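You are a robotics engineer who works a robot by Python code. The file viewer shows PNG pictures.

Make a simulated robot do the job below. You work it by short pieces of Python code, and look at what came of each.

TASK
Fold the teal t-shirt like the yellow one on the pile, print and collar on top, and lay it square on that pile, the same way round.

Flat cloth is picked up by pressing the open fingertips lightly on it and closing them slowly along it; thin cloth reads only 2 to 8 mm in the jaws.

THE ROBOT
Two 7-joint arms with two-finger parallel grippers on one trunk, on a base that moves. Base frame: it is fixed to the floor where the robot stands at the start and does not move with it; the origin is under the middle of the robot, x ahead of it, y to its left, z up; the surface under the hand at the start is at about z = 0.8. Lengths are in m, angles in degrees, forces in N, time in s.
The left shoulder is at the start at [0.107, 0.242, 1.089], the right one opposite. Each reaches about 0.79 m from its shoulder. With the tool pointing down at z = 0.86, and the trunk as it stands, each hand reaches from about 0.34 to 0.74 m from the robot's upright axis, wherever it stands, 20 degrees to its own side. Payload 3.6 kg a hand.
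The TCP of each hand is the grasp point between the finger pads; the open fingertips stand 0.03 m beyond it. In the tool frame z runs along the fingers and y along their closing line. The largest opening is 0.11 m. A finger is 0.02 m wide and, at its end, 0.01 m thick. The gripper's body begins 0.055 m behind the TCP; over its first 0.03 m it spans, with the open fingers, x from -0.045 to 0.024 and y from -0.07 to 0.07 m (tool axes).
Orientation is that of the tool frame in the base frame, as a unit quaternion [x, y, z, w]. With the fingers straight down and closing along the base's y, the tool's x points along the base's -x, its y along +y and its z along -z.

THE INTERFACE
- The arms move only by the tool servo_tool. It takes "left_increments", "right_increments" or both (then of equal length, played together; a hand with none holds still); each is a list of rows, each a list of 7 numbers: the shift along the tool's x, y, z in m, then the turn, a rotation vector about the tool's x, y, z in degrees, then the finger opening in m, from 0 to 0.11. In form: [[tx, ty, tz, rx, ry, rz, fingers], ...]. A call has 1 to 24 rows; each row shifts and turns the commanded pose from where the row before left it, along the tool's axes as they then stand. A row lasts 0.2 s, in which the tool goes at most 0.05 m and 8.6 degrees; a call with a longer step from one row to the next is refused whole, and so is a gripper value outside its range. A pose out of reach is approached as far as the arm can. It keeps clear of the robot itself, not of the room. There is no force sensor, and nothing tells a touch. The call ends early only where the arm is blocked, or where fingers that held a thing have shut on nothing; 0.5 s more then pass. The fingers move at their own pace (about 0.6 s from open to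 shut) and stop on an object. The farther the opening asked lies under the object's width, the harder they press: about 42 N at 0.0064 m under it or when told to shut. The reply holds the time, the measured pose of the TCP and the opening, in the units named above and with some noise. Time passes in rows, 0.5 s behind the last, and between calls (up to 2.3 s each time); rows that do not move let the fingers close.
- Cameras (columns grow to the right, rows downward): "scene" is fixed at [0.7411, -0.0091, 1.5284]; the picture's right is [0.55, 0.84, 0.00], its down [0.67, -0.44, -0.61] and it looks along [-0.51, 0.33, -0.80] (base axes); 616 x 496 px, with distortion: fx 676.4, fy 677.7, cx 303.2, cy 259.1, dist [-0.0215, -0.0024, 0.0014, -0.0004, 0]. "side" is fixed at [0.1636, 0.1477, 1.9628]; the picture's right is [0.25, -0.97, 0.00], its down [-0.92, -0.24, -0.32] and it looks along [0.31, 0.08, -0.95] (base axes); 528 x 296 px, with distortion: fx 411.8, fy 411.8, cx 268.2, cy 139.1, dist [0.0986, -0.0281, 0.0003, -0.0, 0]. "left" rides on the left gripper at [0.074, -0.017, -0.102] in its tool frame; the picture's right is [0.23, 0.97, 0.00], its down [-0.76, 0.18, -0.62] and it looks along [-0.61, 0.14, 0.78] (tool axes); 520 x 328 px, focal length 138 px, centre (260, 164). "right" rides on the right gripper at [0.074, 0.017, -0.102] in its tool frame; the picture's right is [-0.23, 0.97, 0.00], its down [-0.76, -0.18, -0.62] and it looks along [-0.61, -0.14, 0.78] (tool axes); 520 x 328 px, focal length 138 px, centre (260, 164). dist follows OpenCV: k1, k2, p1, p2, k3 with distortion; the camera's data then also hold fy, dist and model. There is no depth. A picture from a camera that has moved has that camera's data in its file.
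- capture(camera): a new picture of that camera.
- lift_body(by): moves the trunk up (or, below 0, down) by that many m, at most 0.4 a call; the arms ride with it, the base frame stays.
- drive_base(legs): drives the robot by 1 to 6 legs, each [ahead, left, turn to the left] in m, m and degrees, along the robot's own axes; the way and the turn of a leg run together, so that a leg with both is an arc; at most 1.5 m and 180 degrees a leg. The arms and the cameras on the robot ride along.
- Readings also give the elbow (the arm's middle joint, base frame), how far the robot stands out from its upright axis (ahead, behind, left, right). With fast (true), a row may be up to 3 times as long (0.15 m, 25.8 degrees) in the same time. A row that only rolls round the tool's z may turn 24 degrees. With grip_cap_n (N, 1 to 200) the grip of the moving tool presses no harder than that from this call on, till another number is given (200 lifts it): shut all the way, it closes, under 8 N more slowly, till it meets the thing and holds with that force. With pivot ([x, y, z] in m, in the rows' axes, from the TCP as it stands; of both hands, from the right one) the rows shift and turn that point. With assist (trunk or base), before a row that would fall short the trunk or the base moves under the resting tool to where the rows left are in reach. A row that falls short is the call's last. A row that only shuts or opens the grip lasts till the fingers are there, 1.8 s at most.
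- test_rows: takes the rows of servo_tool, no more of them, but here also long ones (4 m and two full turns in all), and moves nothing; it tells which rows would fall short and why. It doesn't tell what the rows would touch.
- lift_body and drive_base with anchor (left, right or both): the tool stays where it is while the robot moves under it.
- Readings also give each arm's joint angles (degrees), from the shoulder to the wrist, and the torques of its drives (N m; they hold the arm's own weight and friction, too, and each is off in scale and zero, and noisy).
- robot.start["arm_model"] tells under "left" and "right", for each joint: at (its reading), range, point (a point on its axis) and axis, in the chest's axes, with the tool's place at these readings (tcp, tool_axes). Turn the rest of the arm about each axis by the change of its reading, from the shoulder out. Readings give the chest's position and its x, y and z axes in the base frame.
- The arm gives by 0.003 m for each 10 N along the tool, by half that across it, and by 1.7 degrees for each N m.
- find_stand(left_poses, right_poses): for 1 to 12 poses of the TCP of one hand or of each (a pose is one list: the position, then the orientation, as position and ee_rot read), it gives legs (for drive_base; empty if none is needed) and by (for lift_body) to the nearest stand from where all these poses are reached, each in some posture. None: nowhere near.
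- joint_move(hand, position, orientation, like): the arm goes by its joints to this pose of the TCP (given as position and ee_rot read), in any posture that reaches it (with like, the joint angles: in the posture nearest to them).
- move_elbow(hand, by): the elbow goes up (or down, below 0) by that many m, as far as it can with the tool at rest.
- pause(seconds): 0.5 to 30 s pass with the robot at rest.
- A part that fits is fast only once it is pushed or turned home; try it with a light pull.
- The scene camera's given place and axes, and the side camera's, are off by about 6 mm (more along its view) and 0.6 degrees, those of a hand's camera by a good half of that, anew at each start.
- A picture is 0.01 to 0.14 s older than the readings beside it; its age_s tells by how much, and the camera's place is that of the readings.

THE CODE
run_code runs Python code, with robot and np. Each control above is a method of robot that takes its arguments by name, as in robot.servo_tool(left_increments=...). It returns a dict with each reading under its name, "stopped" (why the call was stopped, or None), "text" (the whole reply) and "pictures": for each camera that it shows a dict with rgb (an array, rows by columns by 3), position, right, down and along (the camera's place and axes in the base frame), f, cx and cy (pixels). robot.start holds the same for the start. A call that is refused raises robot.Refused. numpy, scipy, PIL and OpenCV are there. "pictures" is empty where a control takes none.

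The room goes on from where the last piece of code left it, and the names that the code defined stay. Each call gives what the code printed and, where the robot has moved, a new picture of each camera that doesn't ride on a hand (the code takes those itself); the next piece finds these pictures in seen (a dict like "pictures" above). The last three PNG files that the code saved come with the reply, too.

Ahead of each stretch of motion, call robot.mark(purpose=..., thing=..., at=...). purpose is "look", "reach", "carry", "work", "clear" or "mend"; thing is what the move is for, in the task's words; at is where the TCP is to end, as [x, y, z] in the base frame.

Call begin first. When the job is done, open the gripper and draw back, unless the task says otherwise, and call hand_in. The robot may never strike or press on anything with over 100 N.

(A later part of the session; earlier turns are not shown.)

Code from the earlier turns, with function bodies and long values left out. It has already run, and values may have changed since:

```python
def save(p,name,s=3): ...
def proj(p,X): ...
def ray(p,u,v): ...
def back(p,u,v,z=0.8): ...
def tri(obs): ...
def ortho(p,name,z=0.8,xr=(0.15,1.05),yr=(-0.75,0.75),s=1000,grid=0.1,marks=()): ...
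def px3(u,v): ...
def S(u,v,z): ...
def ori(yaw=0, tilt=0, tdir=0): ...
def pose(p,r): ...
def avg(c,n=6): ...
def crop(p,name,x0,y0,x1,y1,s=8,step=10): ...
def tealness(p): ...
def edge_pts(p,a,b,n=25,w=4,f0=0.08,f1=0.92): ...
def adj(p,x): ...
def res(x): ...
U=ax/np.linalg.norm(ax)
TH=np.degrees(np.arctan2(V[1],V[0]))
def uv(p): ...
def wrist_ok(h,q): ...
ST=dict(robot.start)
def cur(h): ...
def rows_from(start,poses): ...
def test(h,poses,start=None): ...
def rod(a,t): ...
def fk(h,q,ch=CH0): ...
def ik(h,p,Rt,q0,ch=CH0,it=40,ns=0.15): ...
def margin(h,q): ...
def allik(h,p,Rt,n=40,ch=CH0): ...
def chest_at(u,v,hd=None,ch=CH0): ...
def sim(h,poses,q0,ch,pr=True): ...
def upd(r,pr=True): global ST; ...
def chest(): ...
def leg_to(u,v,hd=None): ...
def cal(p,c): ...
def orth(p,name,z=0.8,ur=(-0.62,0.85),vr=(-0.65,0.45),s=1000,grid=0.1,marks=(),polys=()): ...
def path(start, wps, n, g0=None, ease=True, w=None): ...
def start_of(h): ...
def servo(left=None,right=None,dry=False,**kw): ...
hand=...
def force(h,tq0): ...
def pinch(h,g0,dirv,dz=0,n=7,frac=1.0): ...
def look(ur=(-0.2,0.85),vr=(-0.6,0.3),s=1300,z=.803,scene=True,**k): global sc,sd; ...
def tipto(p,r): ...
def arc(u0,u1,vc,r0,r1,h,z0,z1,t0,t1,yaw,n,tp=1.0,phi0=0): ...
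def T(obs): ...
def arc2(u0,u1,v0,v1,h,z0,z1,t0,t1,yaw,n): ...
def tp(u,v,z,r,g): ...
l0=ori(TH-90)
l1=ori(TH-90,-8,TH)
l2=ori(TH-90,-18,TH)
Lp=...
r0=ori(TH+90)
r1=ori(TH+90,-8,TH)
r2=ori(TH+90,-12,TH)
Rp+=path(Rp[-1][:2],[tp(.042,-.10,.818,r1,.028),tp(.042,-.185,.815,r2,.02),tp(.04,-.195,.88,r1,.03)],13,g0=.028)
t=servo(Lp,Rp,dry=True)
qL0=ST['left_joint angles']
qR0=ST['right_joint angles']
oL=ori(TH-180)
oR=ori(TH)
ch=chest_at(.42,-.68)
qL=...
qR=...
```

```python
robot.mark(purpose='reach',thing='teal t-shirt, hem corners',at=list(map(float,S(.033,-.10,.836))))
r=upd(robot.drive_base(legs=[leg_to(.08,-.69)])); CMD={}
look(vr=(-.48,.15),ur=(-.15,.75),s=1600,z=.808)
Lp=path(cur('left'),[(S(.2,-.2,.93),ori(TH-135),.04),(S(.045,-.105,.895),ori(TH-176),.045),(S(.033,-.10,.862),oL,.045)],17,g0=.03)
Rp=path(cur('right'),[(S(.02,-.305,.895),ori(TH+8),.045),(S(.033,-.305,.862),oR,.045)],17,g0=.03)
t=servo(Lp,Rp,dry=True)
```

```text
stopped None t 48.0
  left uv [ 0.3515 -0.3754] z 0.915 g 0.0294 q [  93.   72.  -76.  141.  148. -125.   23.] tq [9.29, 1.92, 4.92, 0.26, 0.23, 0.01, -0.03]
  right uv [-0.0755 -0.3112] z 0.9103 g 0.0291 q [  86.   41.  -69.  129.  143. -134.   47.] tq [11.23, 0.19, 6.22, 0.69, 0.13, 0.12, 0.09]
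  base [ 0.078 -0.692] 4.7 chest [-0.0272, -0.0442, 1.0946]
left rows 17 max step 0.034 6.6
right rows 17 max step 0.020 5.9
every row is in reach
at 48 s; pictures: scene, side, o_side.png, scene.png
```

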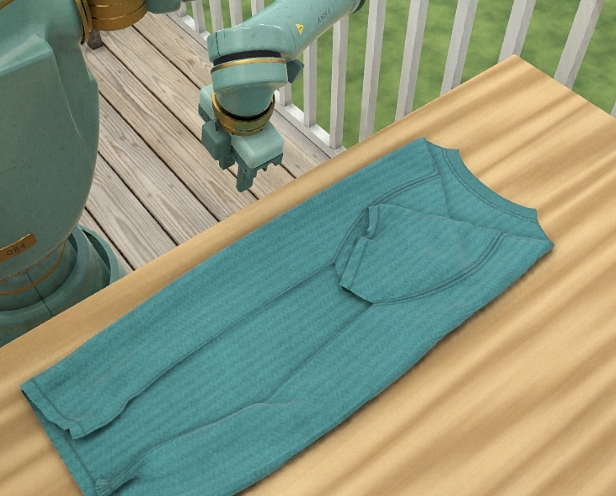

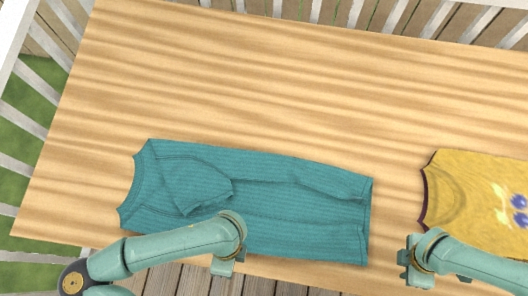

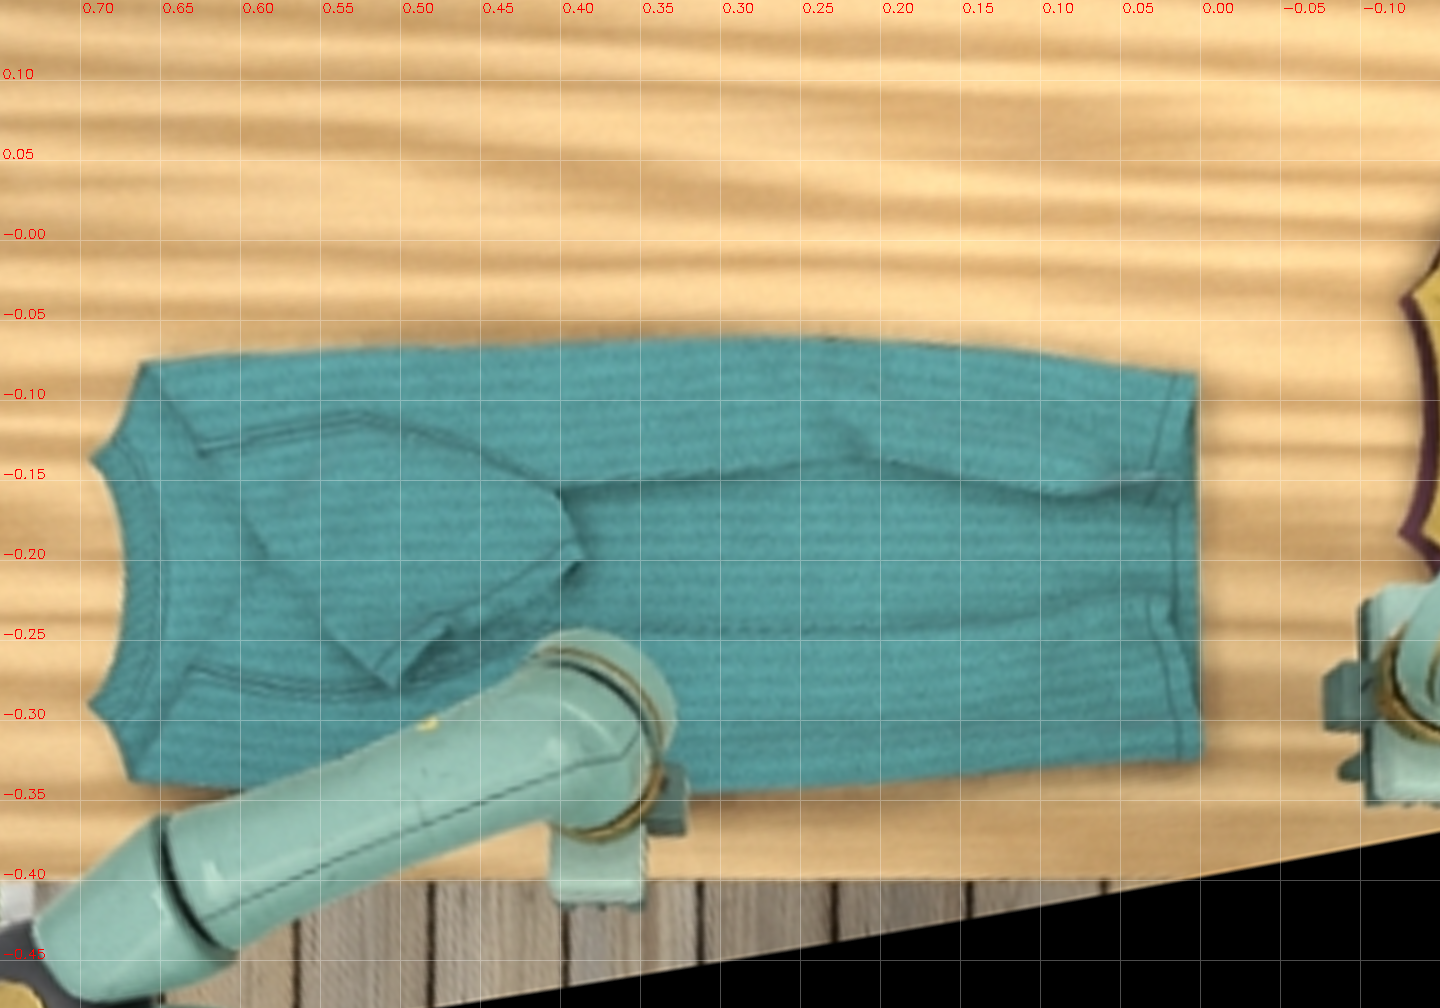

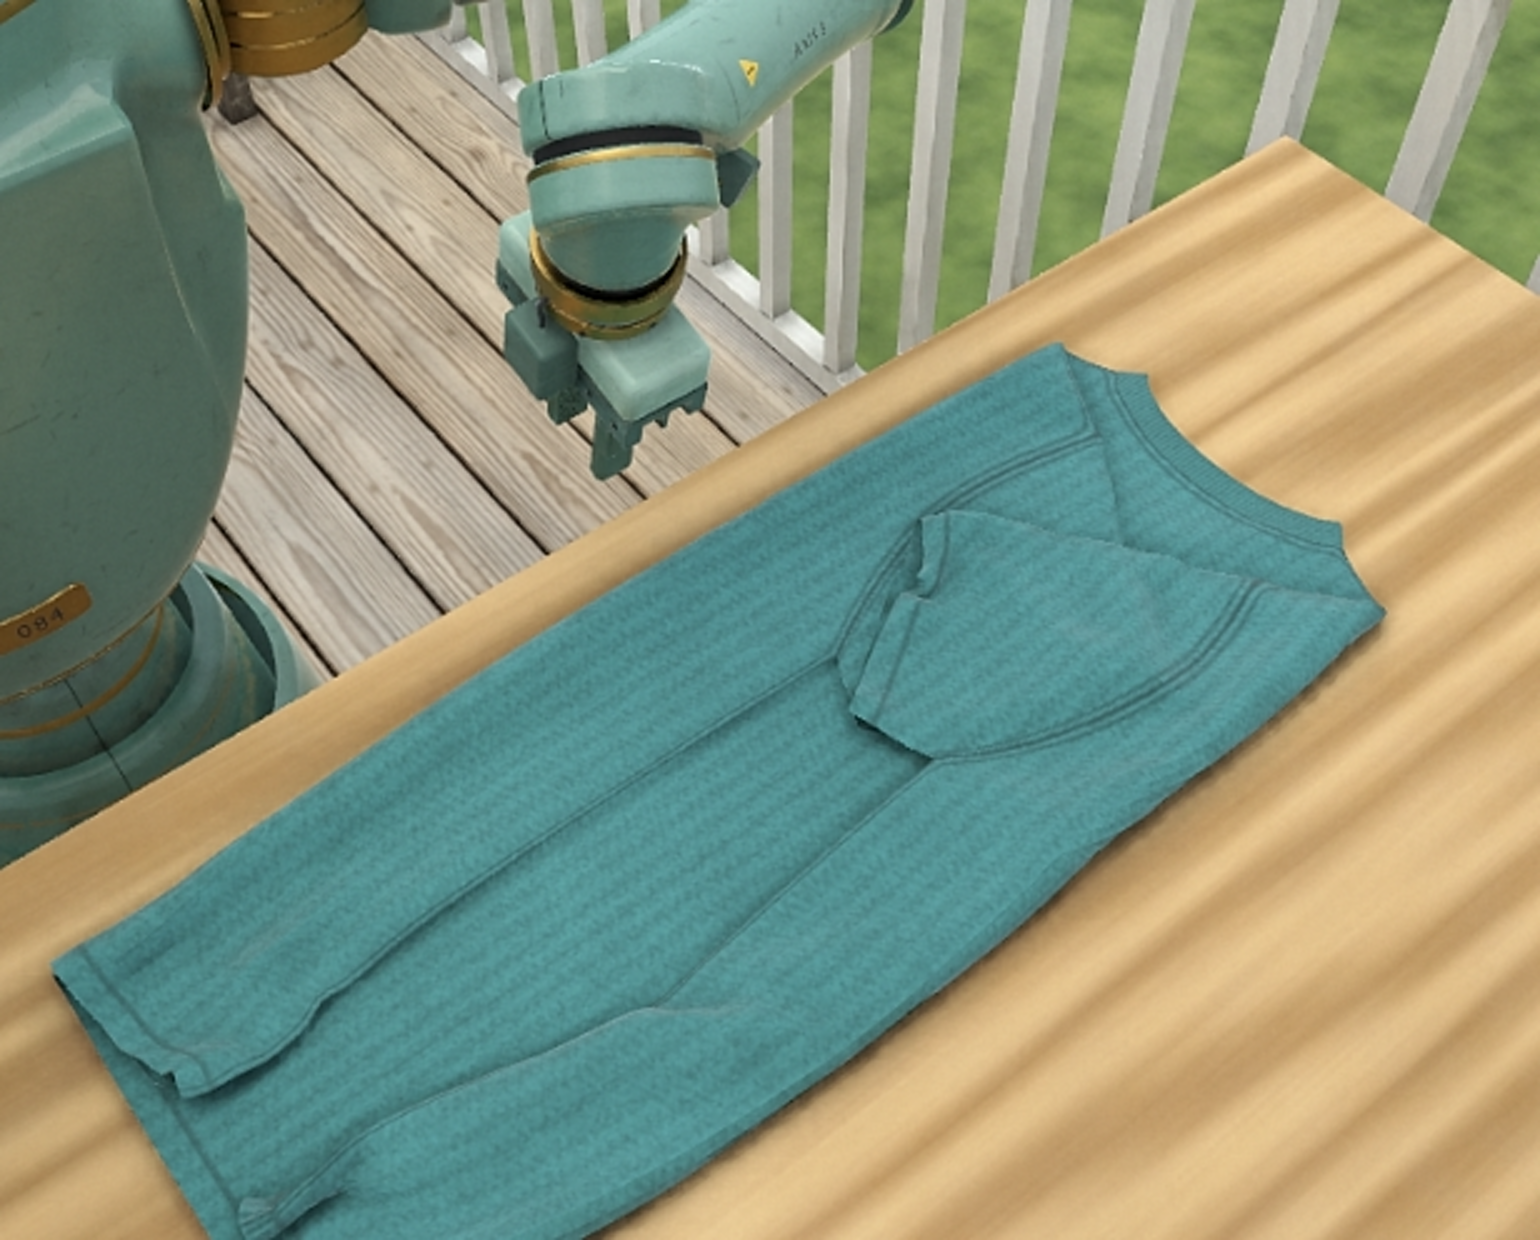

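```python
Lp=path(cur('left'),[(S(.2,-.2,.93),ori(TH-135),.04),(S(.045,-.112,.895),ori(TH-176),.042),(S(.034,-.108,.846),oL,.042)],18,g0=.03)+[(S(.034,-.108,z),oL,.042) for z in(.837,.831)]
Rp=path(cur('right'),[(S(.02,-.30,.895),ori(TH+8),.042),(S(.033,-.30,.849),oR,.042)],18,g0=.03)+[(S(.033,-.30,z),oR,.042) for z in(.84,.834)]
t=servo(Lp,Rp,dry=True)
if 'short' not in t:
    servo(Lp,Rp); pl=hand('left');pr=hand('right')
```

```text
left rows 20 max step 0.034 6.4
right rows 20 max step 0.022 5.7
every row is in reach
left rows 20 max step 0.034 6.4
right rows 20 max step 0.022 5.7
stopped None t 52.5
  left uv [ 0.0351 -0.1069] z 0.8323 g 0.0413 q [  80.   -8.  -58.   55.   96. -128.  -82.] tq [15.64, -1.44, 2.79, 2.71, -0.08, -0.11, 0.01]
  right uv [ 0.0341 -0.2989] z 0.8361 g 0.041 q [  93.   22.  -92.  120.  114. -110.  132.] tq [10.02, 0.13, 4.54, 1.3, 0.16, 0.0, 0.04]
  base [ 0.078 -0.692] 4.7 chest [-0.0265, -0.043, 1.0944]
   left meas-cmd uvz mm [1.1 1.1 1.3] deg [-0.1  0.2  0.2]
   right meas-cmd uvz mm [1.1 1.1 2.1] deg [-0.1 -0.1  0.2]
at 52 s; pictures: scene, side, left.png, right.png
```

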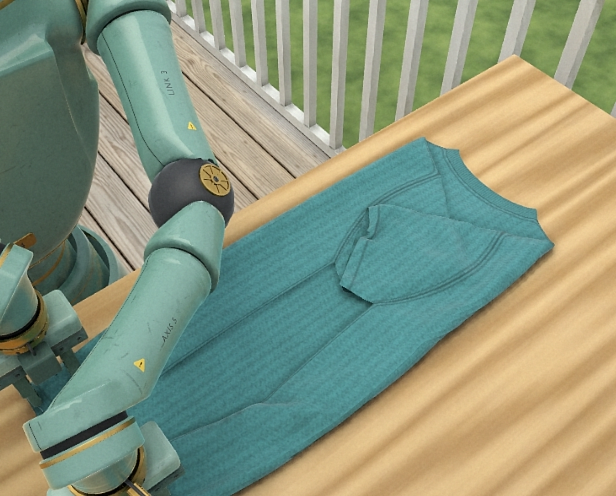

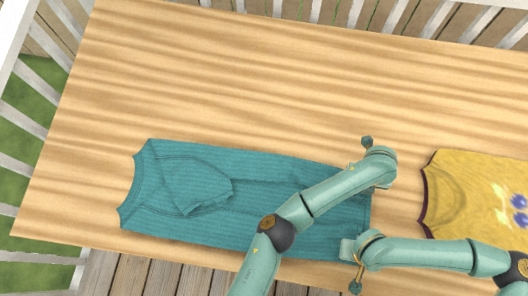

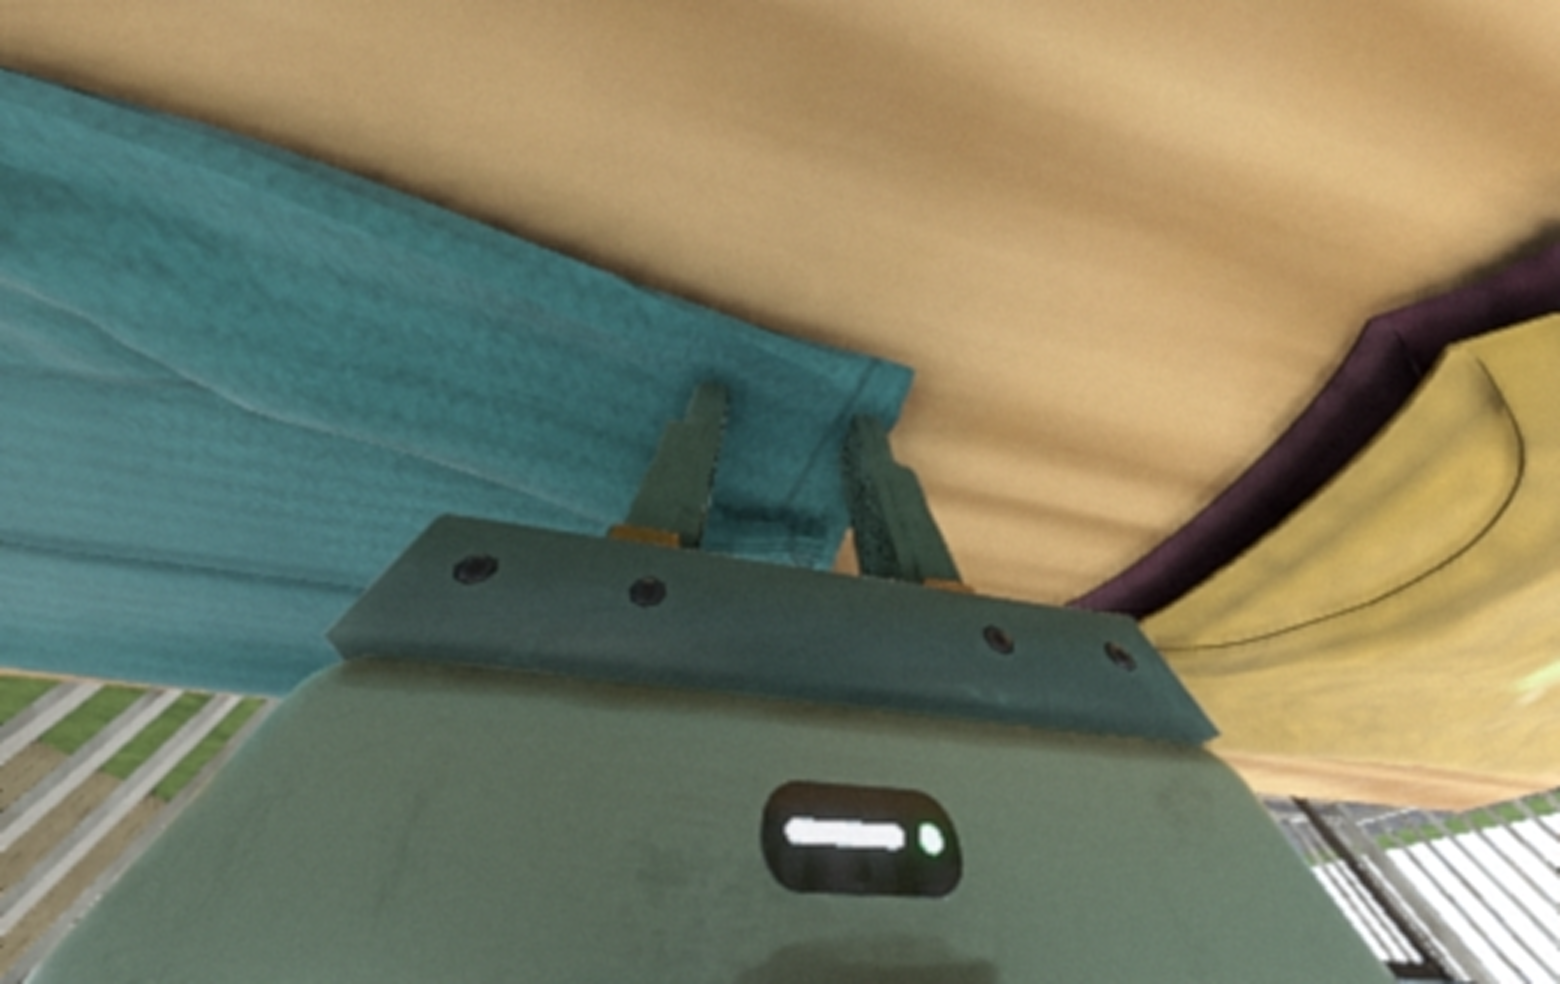

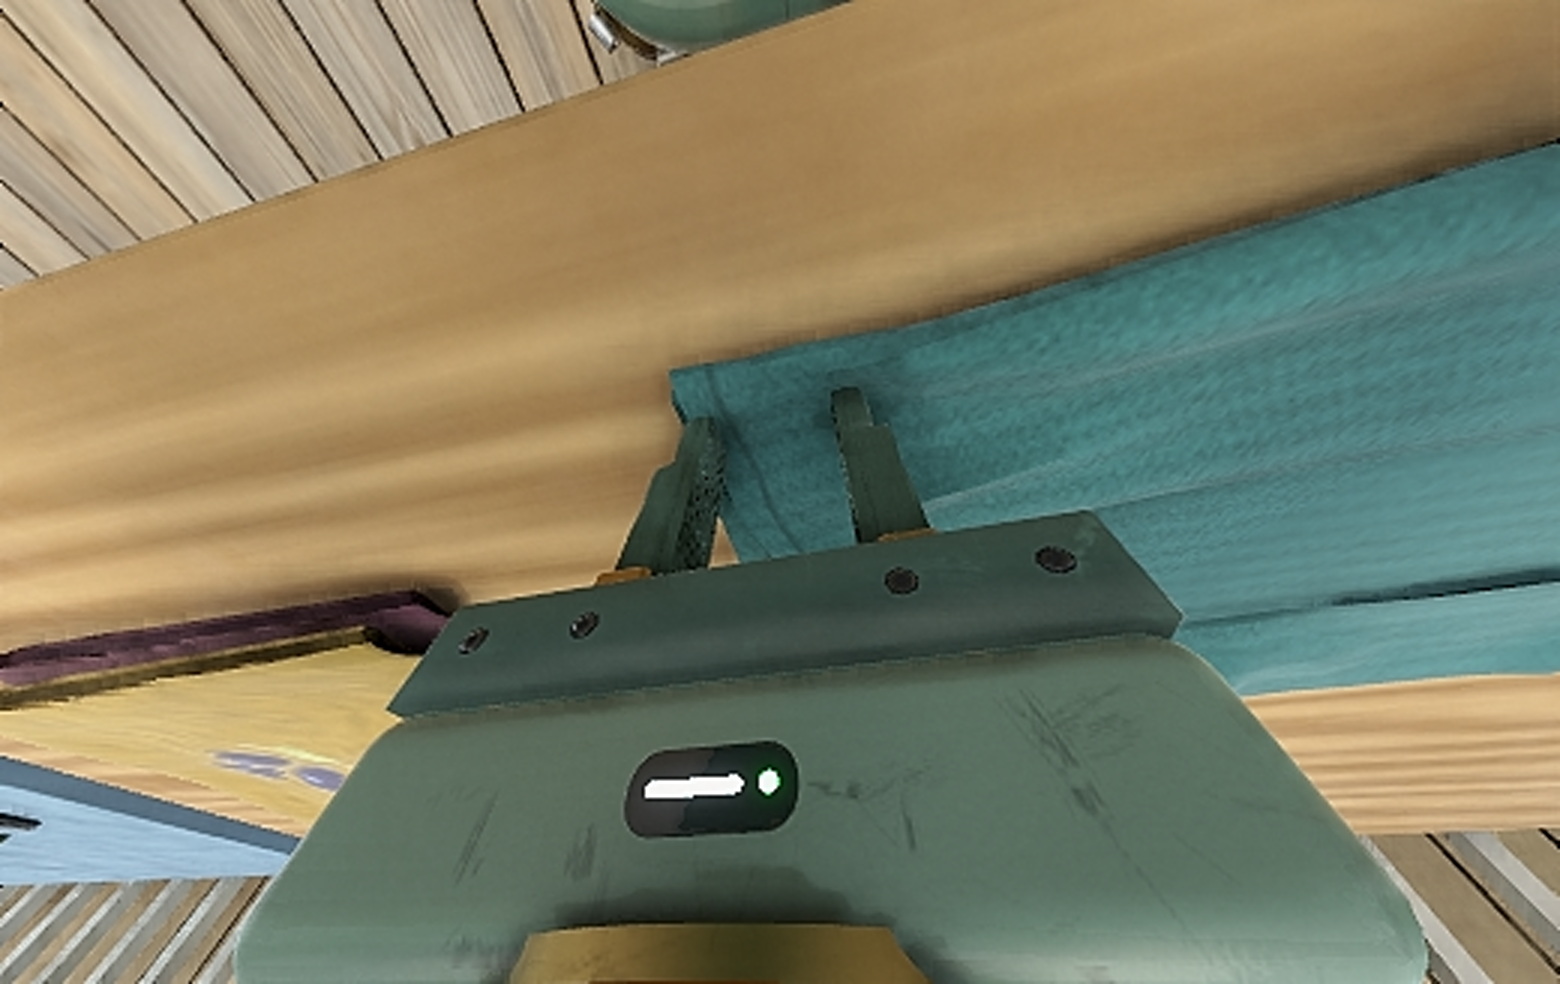

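```python
servo(pinch('left',.041,U,-.002,n=6),pinch('right',.041,U,-.0015,n=6))
pl=hand('left');pr=hand('right')
```

```text
left rows 8 max step 0.003 0.0
right rows 8 max step 0.003 0.0
stopped None t 54.1
  left uv [ 0.0519 -0.1077] z 0.832 g 0.0064 q [  79.   -5.  -58.   60.   97. -130.  -80.] tq [14.09, 0.28, 2.43, 2.4, -0.2, -0.45, -0.01]
  right uv [ 0.0511 -0.2988] z 0.8358 g 0.0054 q [  94.   19.  -92.  117.  114. -110.  134.] tq [8.71, -1.18, 4.3, 0.88, -0.16, 0.57, 0.03]
  base [ 0.078 -0.692] 4.7 chest [-0.0264, -0.0435, 1.0941]
   left meas-cmd uvz mm [-0.6  0.3  3. ] deg [-0.2 -0.1 -0.3]
   right meas-cmd uvz mm [-0.4  1.2  3.3] deg [-0.3  0.1 -0.2]
at 54 s; pictures: scene, side, left.png, right.png
```

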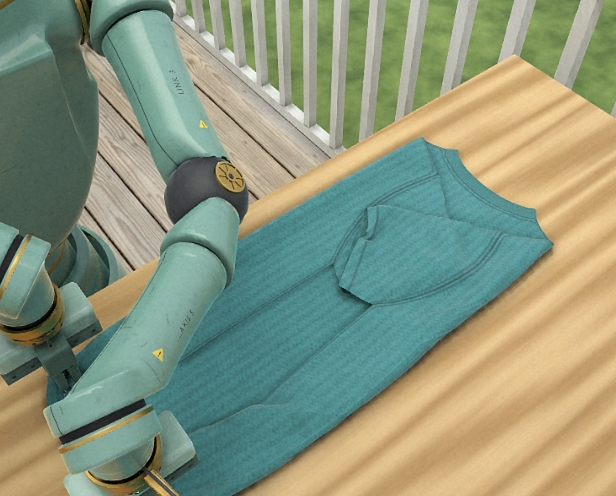

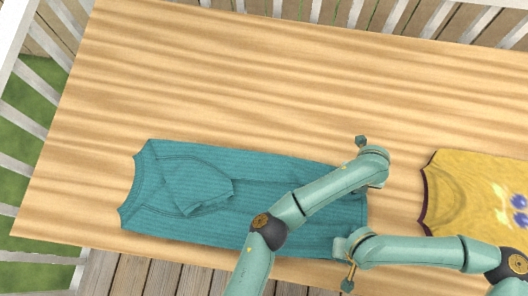

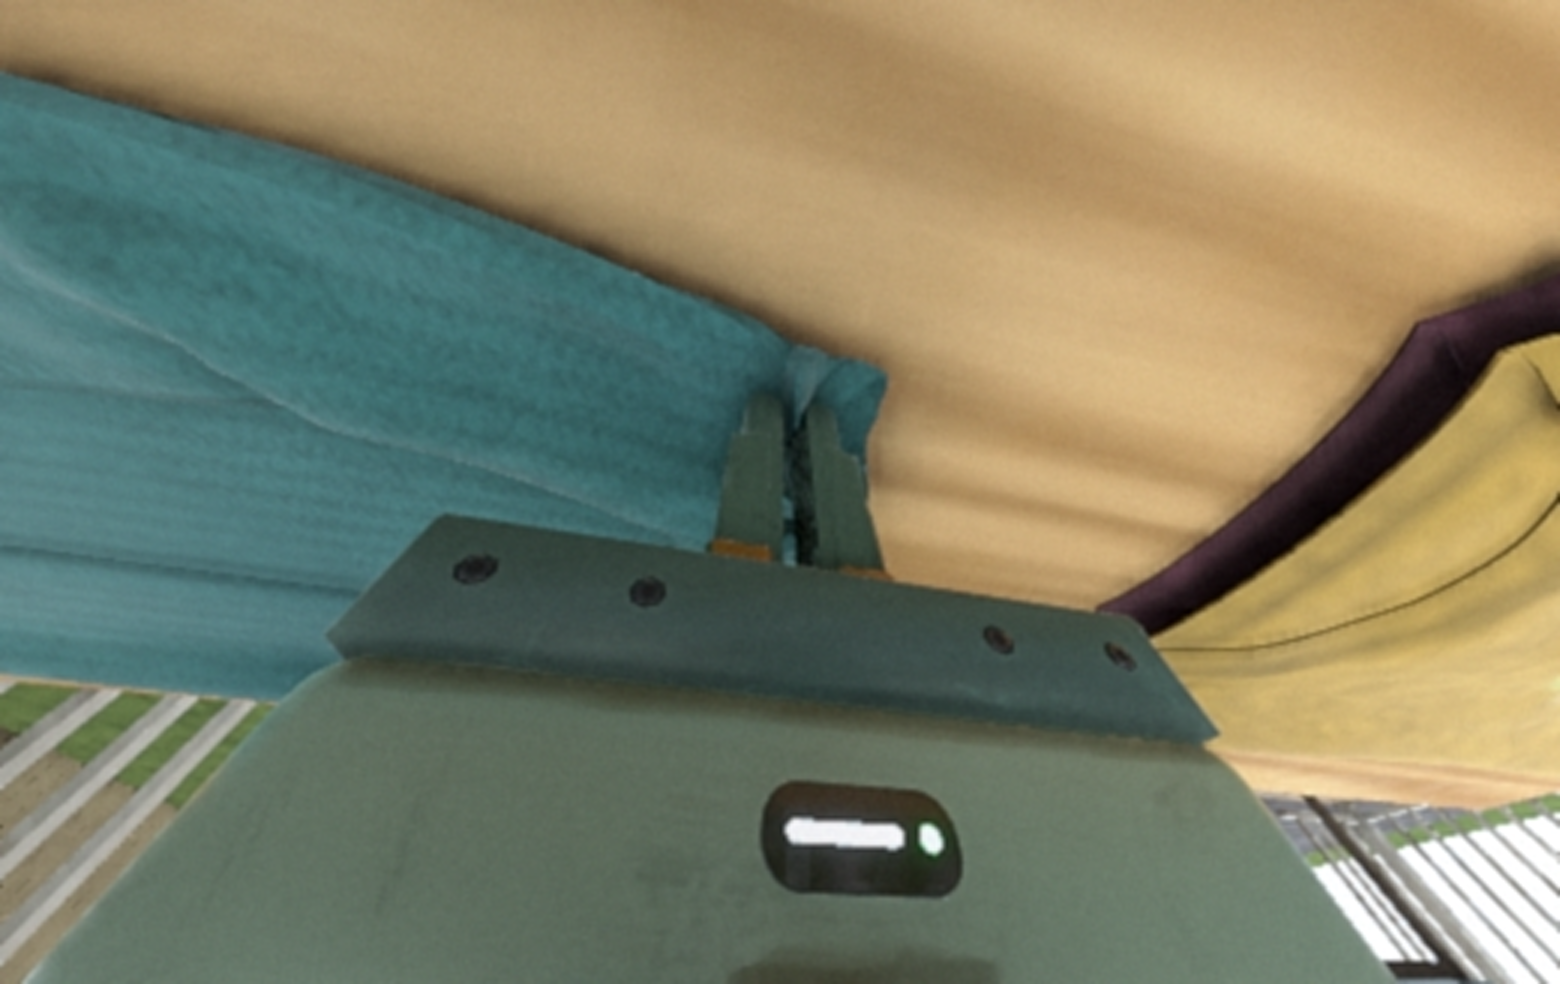

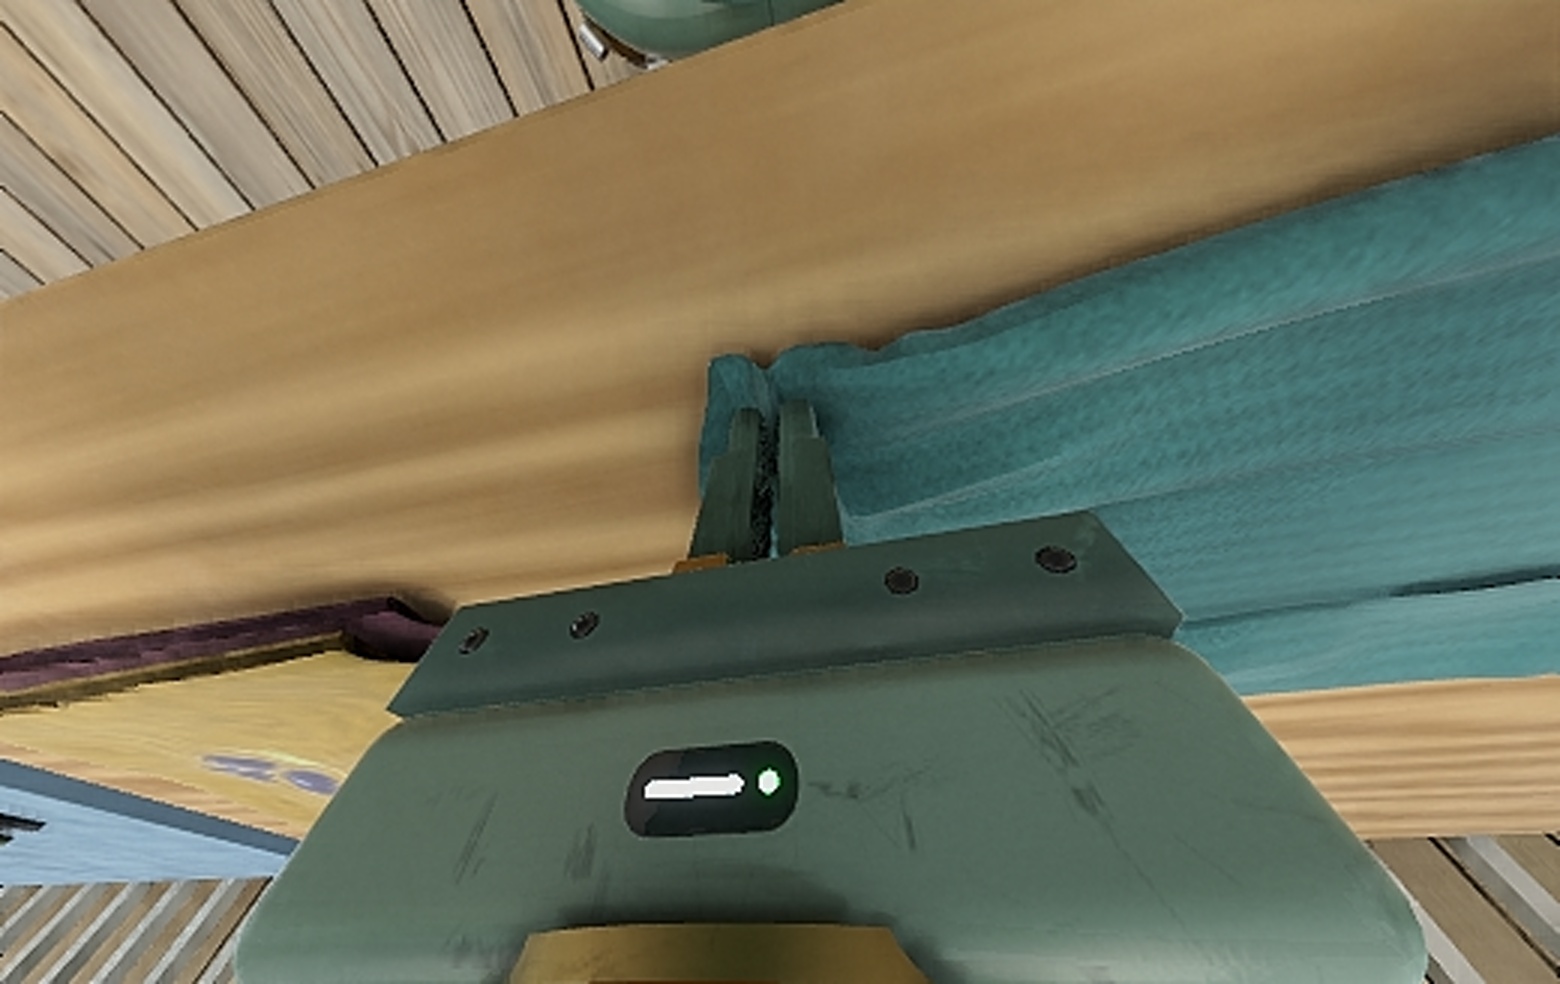

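```python
robot.mark(purpose='work',thing='teal t-shirt: fold the hem up to the collar',at=list(map(float,S(.58,-.11,.865))))
Lp=path(CMD['left'],[(S(.064,-.108,.88),oL,0),(S(.118,-.109,.972),oL,0)],9)
Rp=path(CMD['right'],[(S(.063,-.30,.884),oR,0),(S(.117,-.301,.976),oR,0)],9)
t=servo(Lp,Rp,dry=True)
if 'short' not in t:
    servo(Lp,Rp); pl=hand('left');pr=hand('right')
```

```text
left rows 9 max step 0.022 0.0
right rows 9 max step 0.022 0.0
every row is in reach
left rows 9 max step 0.022 0.0
right rows 9 max step 0.022 0.0
stopped None t 56.5
  left uv [ 0.1196 -0.1074] z 0.9704 g 0.0032 q [  99.    9.  -67.   72.  132. -140.  -66.] tq [19.66, 0.04, 5.77, 1.48, 0.03, -0.13, 0.0]
  right uv [ 0.1176 -0.2996] z 0.9753 g 0.0048 q [ 114.    6.  -85.  106.  138. -114.  138.] tq [12.66, 1.03, 7.46, -0.77, -0.03, 0.08, 0.07]
  base [ 0.078 -0.692] 4.7 chest [-0.0254, -0.0431, 1.0942]
   left meas-cmd uvz mm [ 1.6  1.6 -1.6] deg [-0.1  0.1  0.1]
   right meas-cmd uvz mm [ 0.6  1.4 -0.7] deg [ 0.1  0.  -0.1]
at 57 s; pictures: scene, side, left.png, right.png
```

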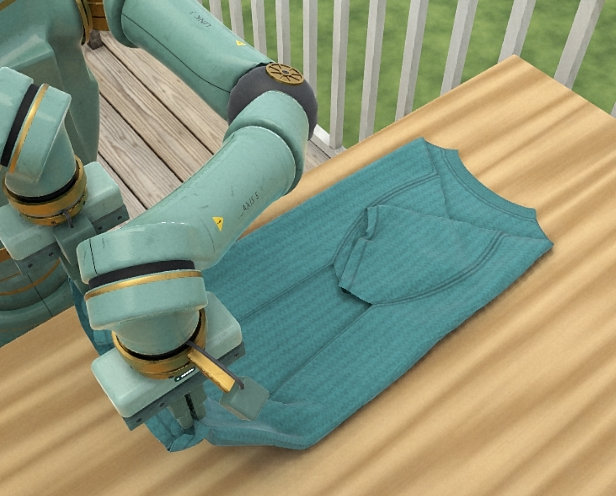

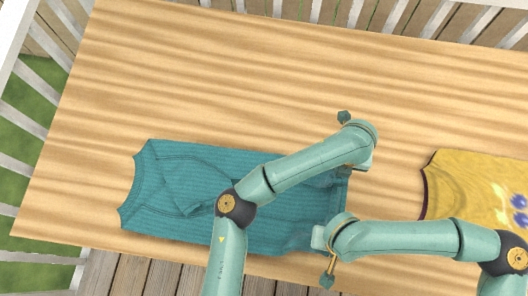

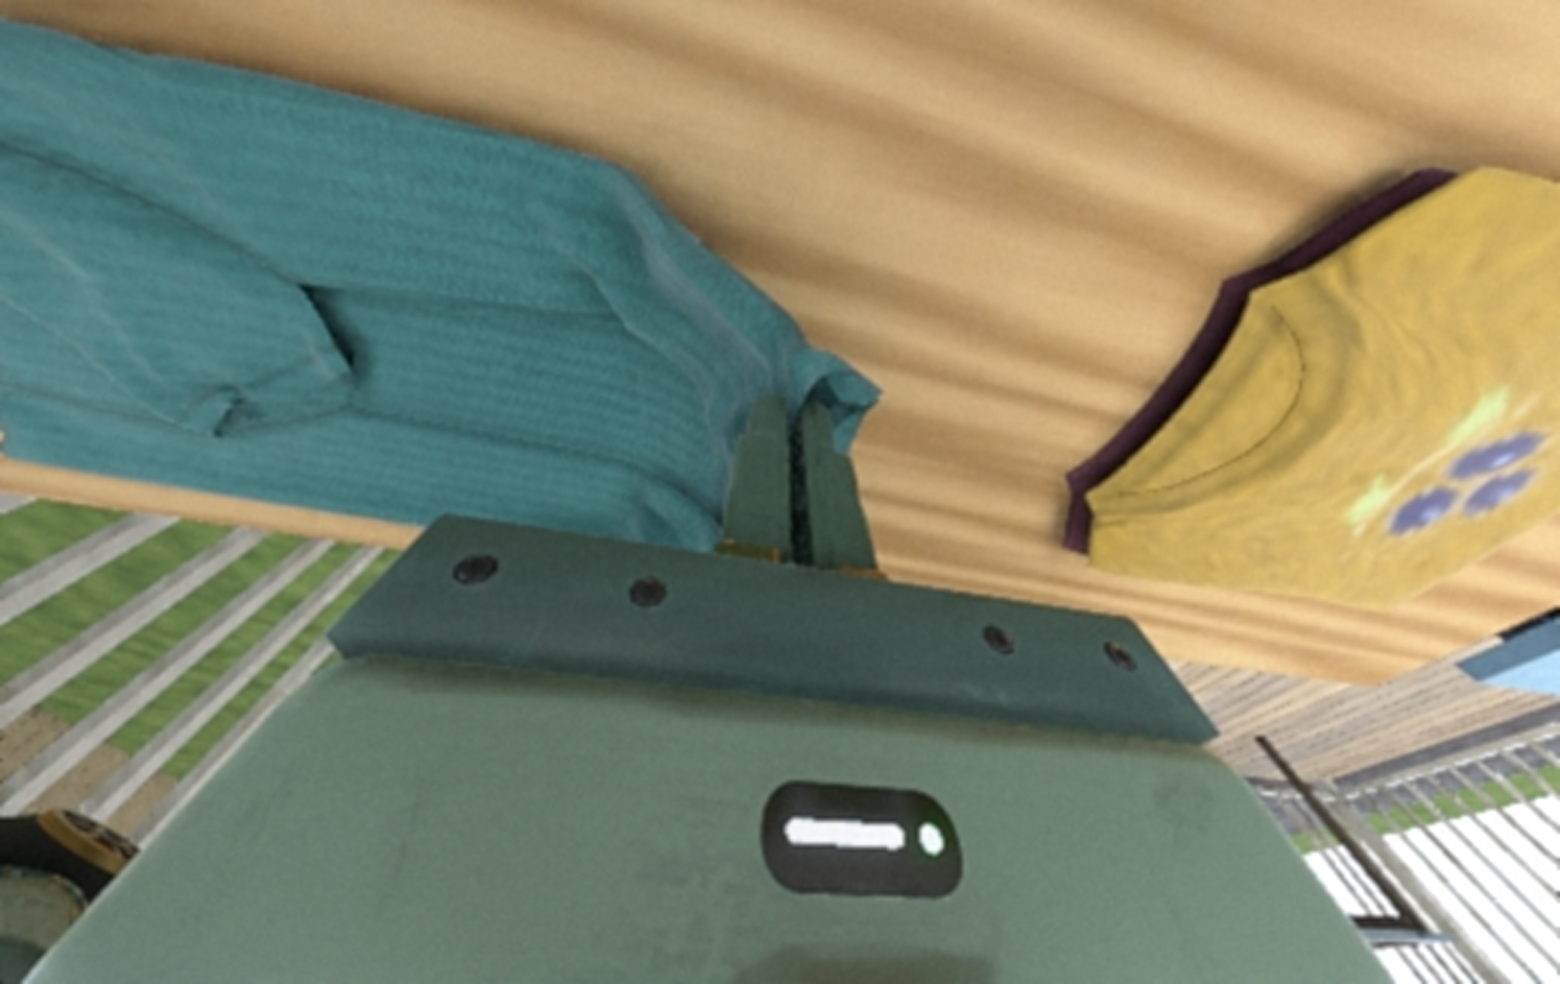

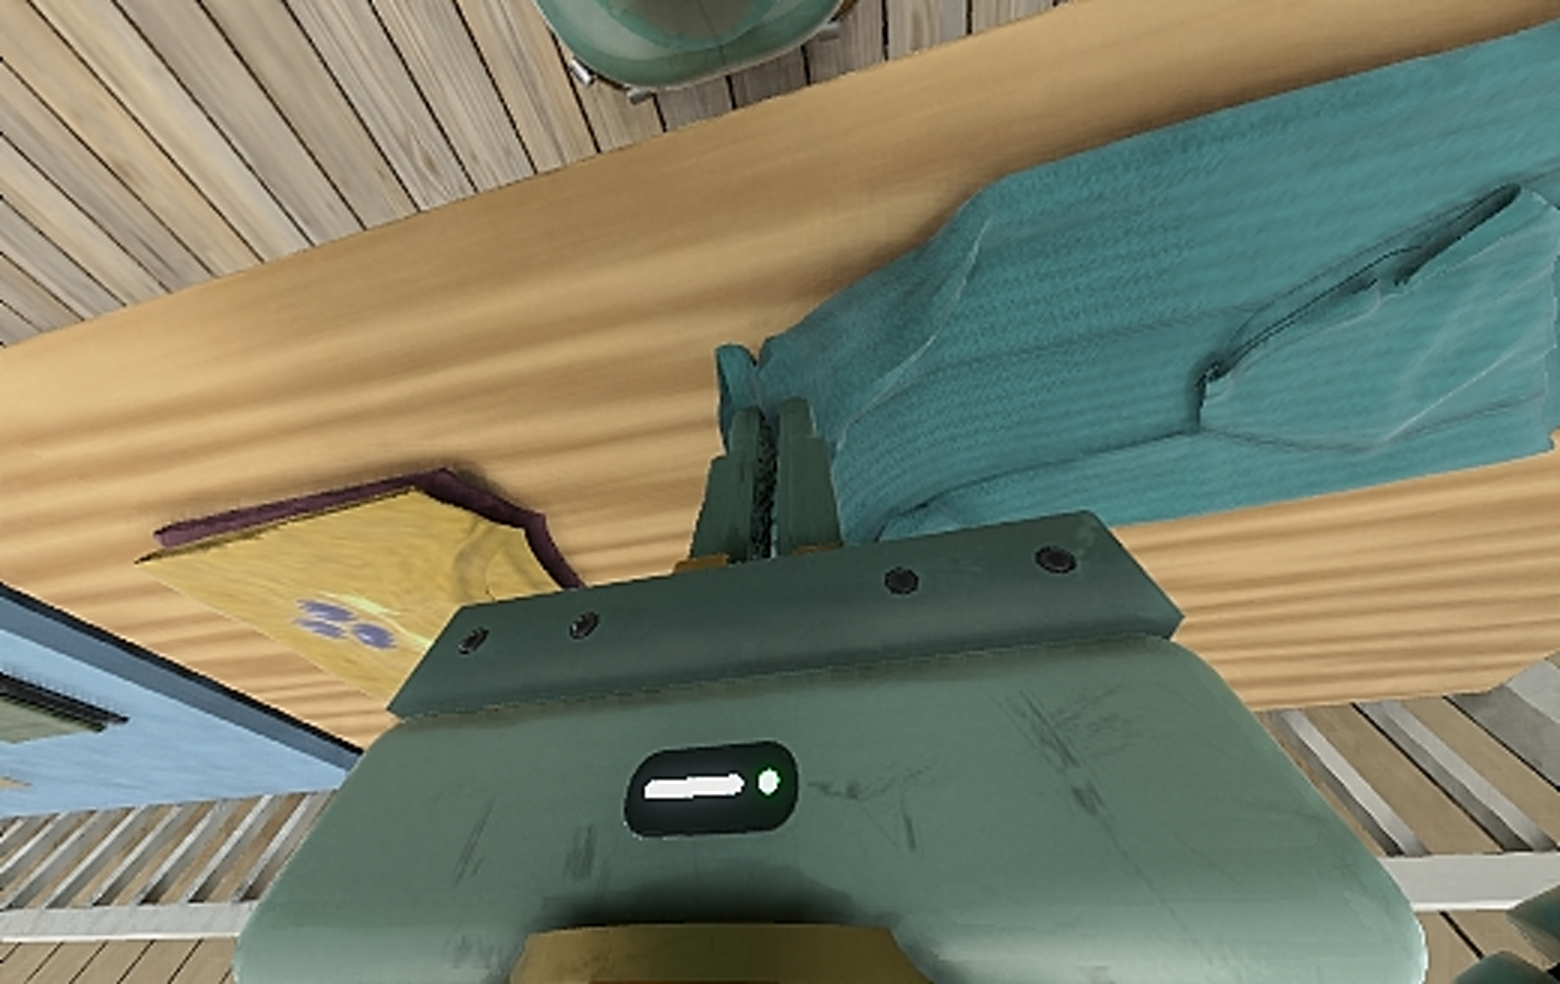

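```python
r=upd(robot.drive_base(legs=[leg_to(.495,-.694)])); CMD={}
print(r['left_elbow'],uv(r['left_elbow']),r['stands out'])
look(vr=(-.48,.15),ur=(.1,.8),s=1800,z=.812)
```

```text
stopped None t 60.4
  left uv [ 0.5466 -0.1099] z 0.9704 g 0.0032 q [  99.    9.  -67.   72.  132. -140.  -66.] tq [18.64, 0.9, 5.74, 2.06, -0.06, 0.0, -0.09]
  right uv [ 0.5447 -0.3021] z 0.9756 g 0.0048 q [ 114.    6.  -85.  106.  138. -114.  138.] tq [12.11, 0.58, 7.23, -1.05, 0.07, 0.03, 0.08]
  base [ 0.505 -0.692] 5.2 chest [-0.0641, 0.3799, 1.0944]
[0.2419, 0.672, 1.0732] [ 0.7683677  -0.27434668] [0.68, 0.32, 0.34, 0.31]
at 61 s; pictures: scene, side, o_side.png, scene.png
```

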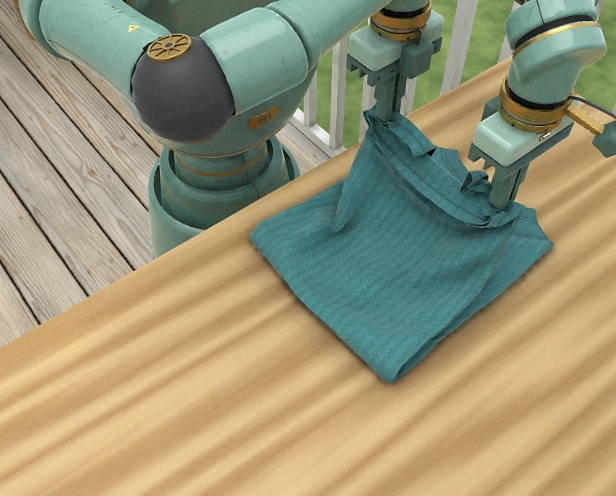

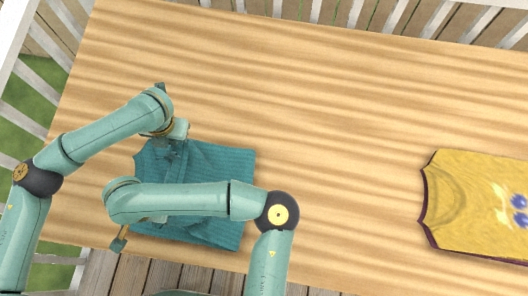

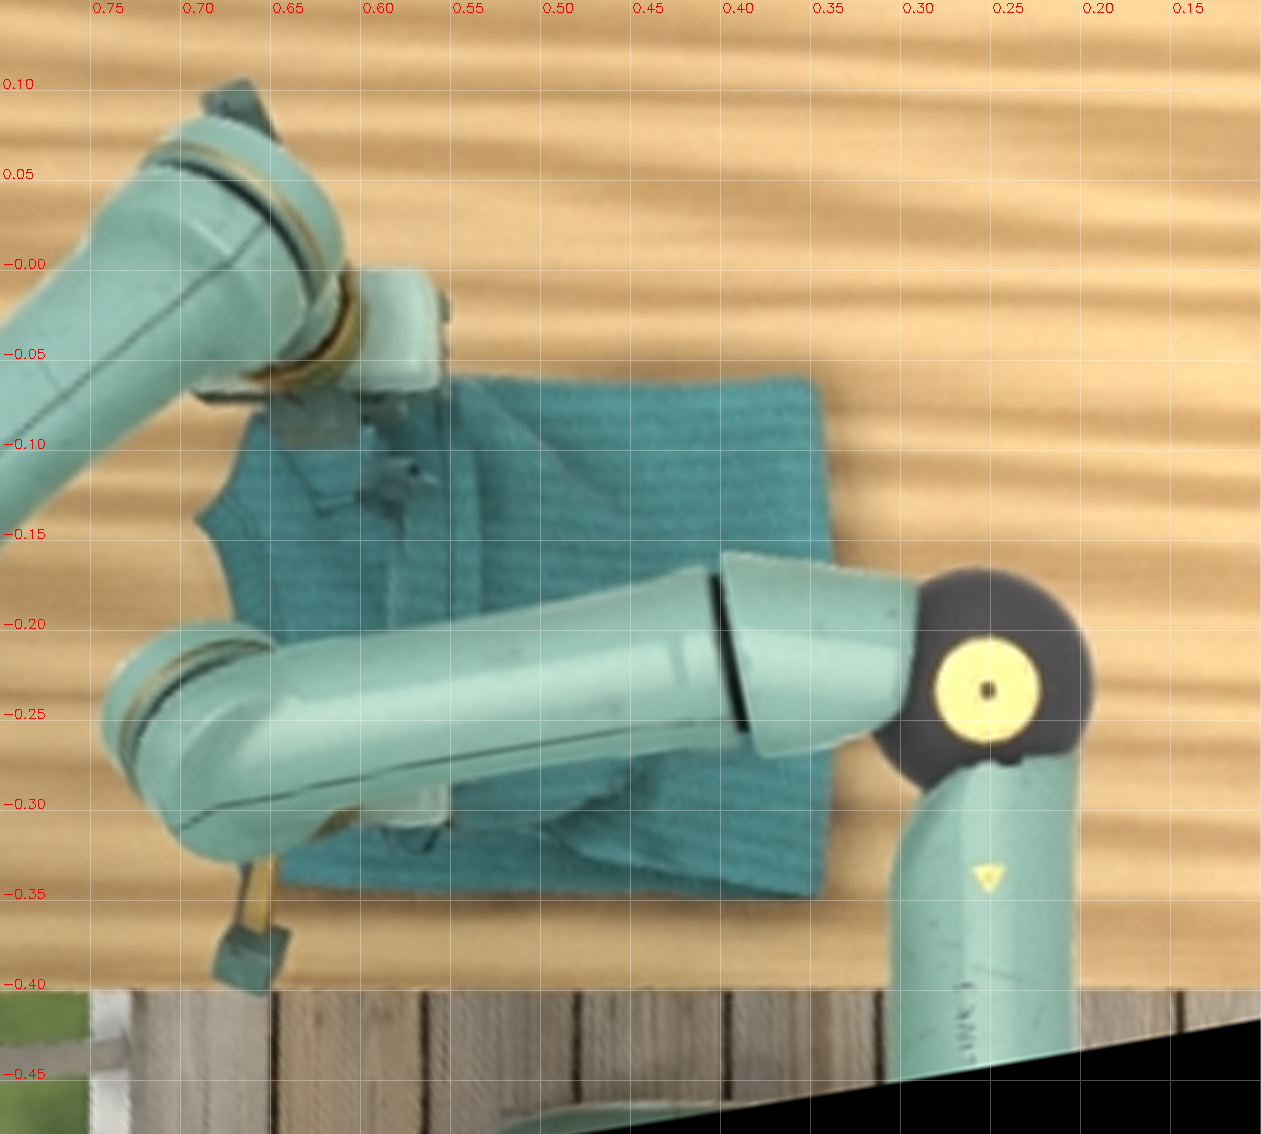

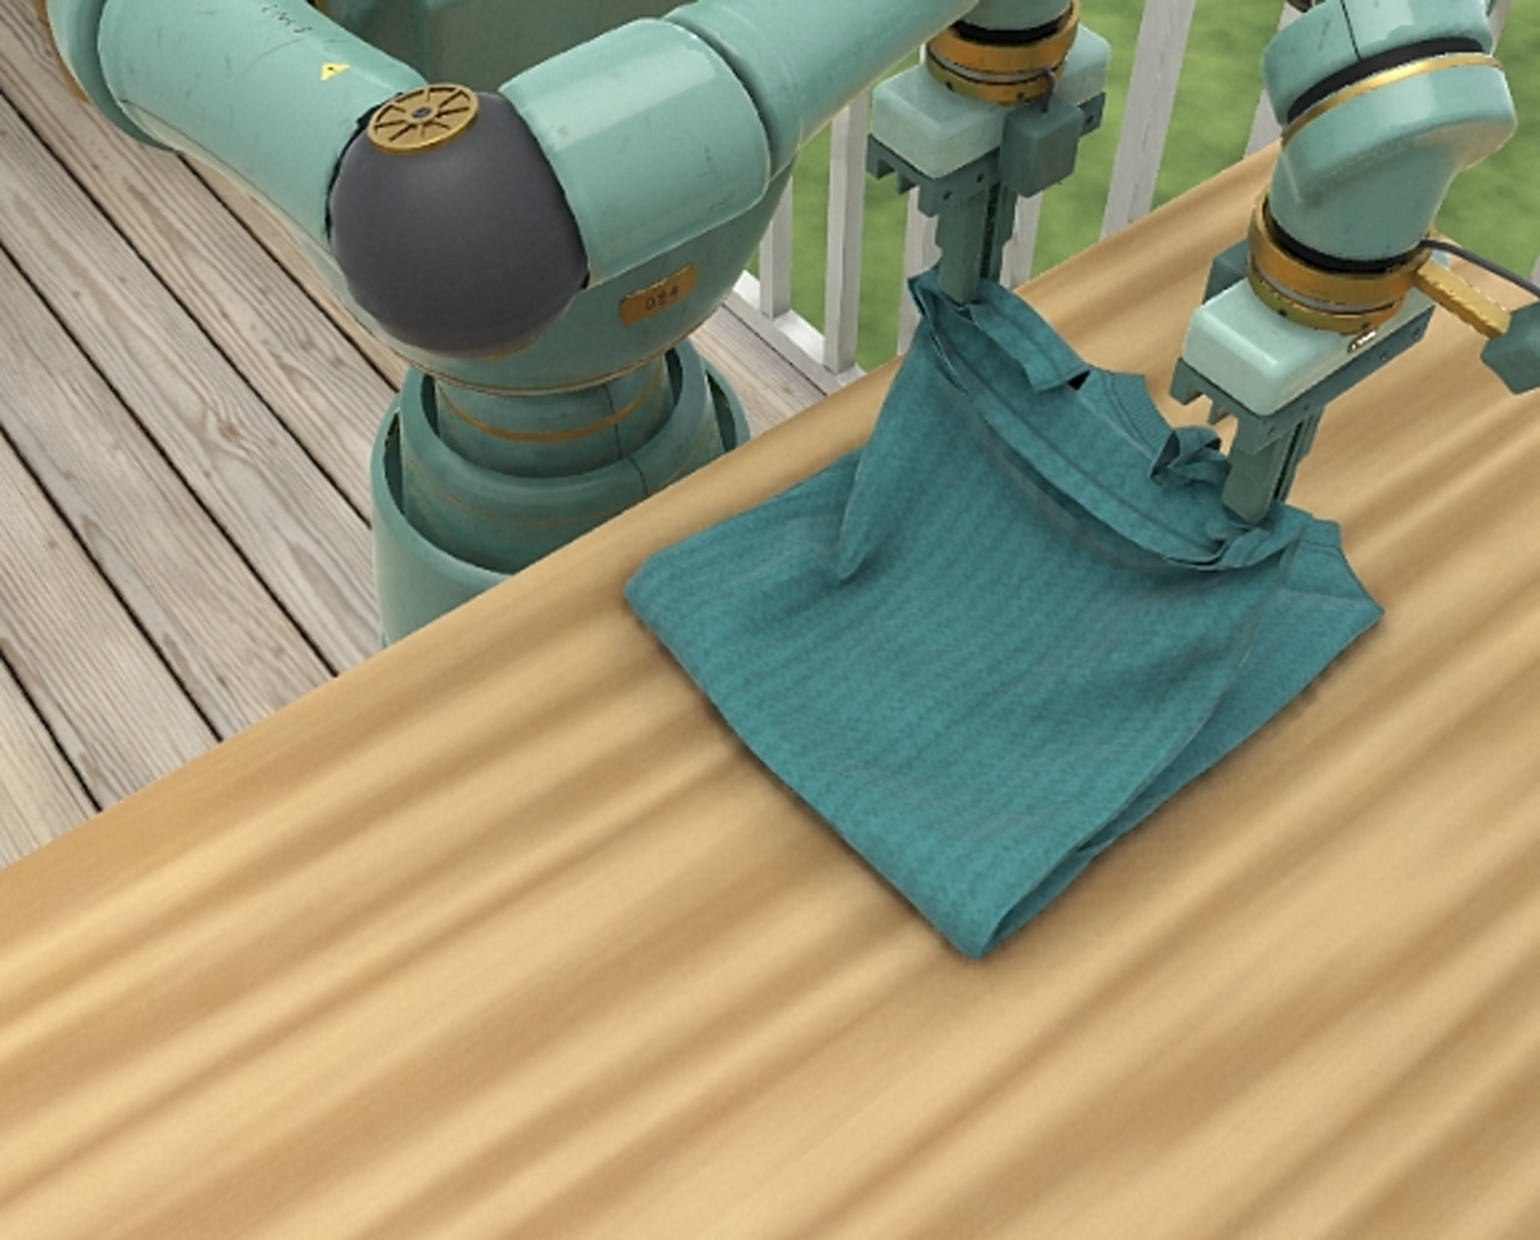

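```python
Lp=path(cur('left'),[(S(.578,-.109,.922),oL,0),(S(.594,-.108,.868),oL,0)],8)
Rp=path(cur('right'),[(S(.577,-.304,.926),oR,0),(S(.593,-.306,.872),oR,0)],8)
t=servo(Lp,Rp,dry=True)
if 'short' not in t:
    servo(Lp,Rp); look(vr=(-.48,.15),ur=(.1,.8),s=1800,z=.812); pr=hand('right')
```

```text
left rows 8 max step 0.018 0.1
right rows 8 max step 0.018 0.1
every row is in reach
left rows 8 max step 0.018 0.1
right rows 8 max step 0.018 0.1
stopped None t 62.8
  left uv [ 0.5943 -0.1087] z 0.8685 g 0.0032 q [  83.   16.  -63.   79.  115. -134.  -76.] tq [18.4, 0.75, 5.16, 3.08, -0.06, 0.0, 0.01]
  right uv [ 0.5927 -0.3064] z 0.872 g 0.0048 q [ 100.   -2.  -92.   99.  121. -108.  136.] tq [12.2, -0.02, 7.39, 0.81, -0.02, 0.11, 0.08]
  base [ 0.505 -0.692] 5.2 chest [-0.0641, 0.3797, 1.0943]
   left meas-cmd uvz mm [ 0.3 -0.7  0.5] deg [-0.1 -0.  -0.1]
   right meas-cmd uvz mm [-0.3 -0.4 -0. ] deg [0.1 0.  0.1]
at 66 s; pictures: scene, side, o_side.png, scene.png, right.png
```

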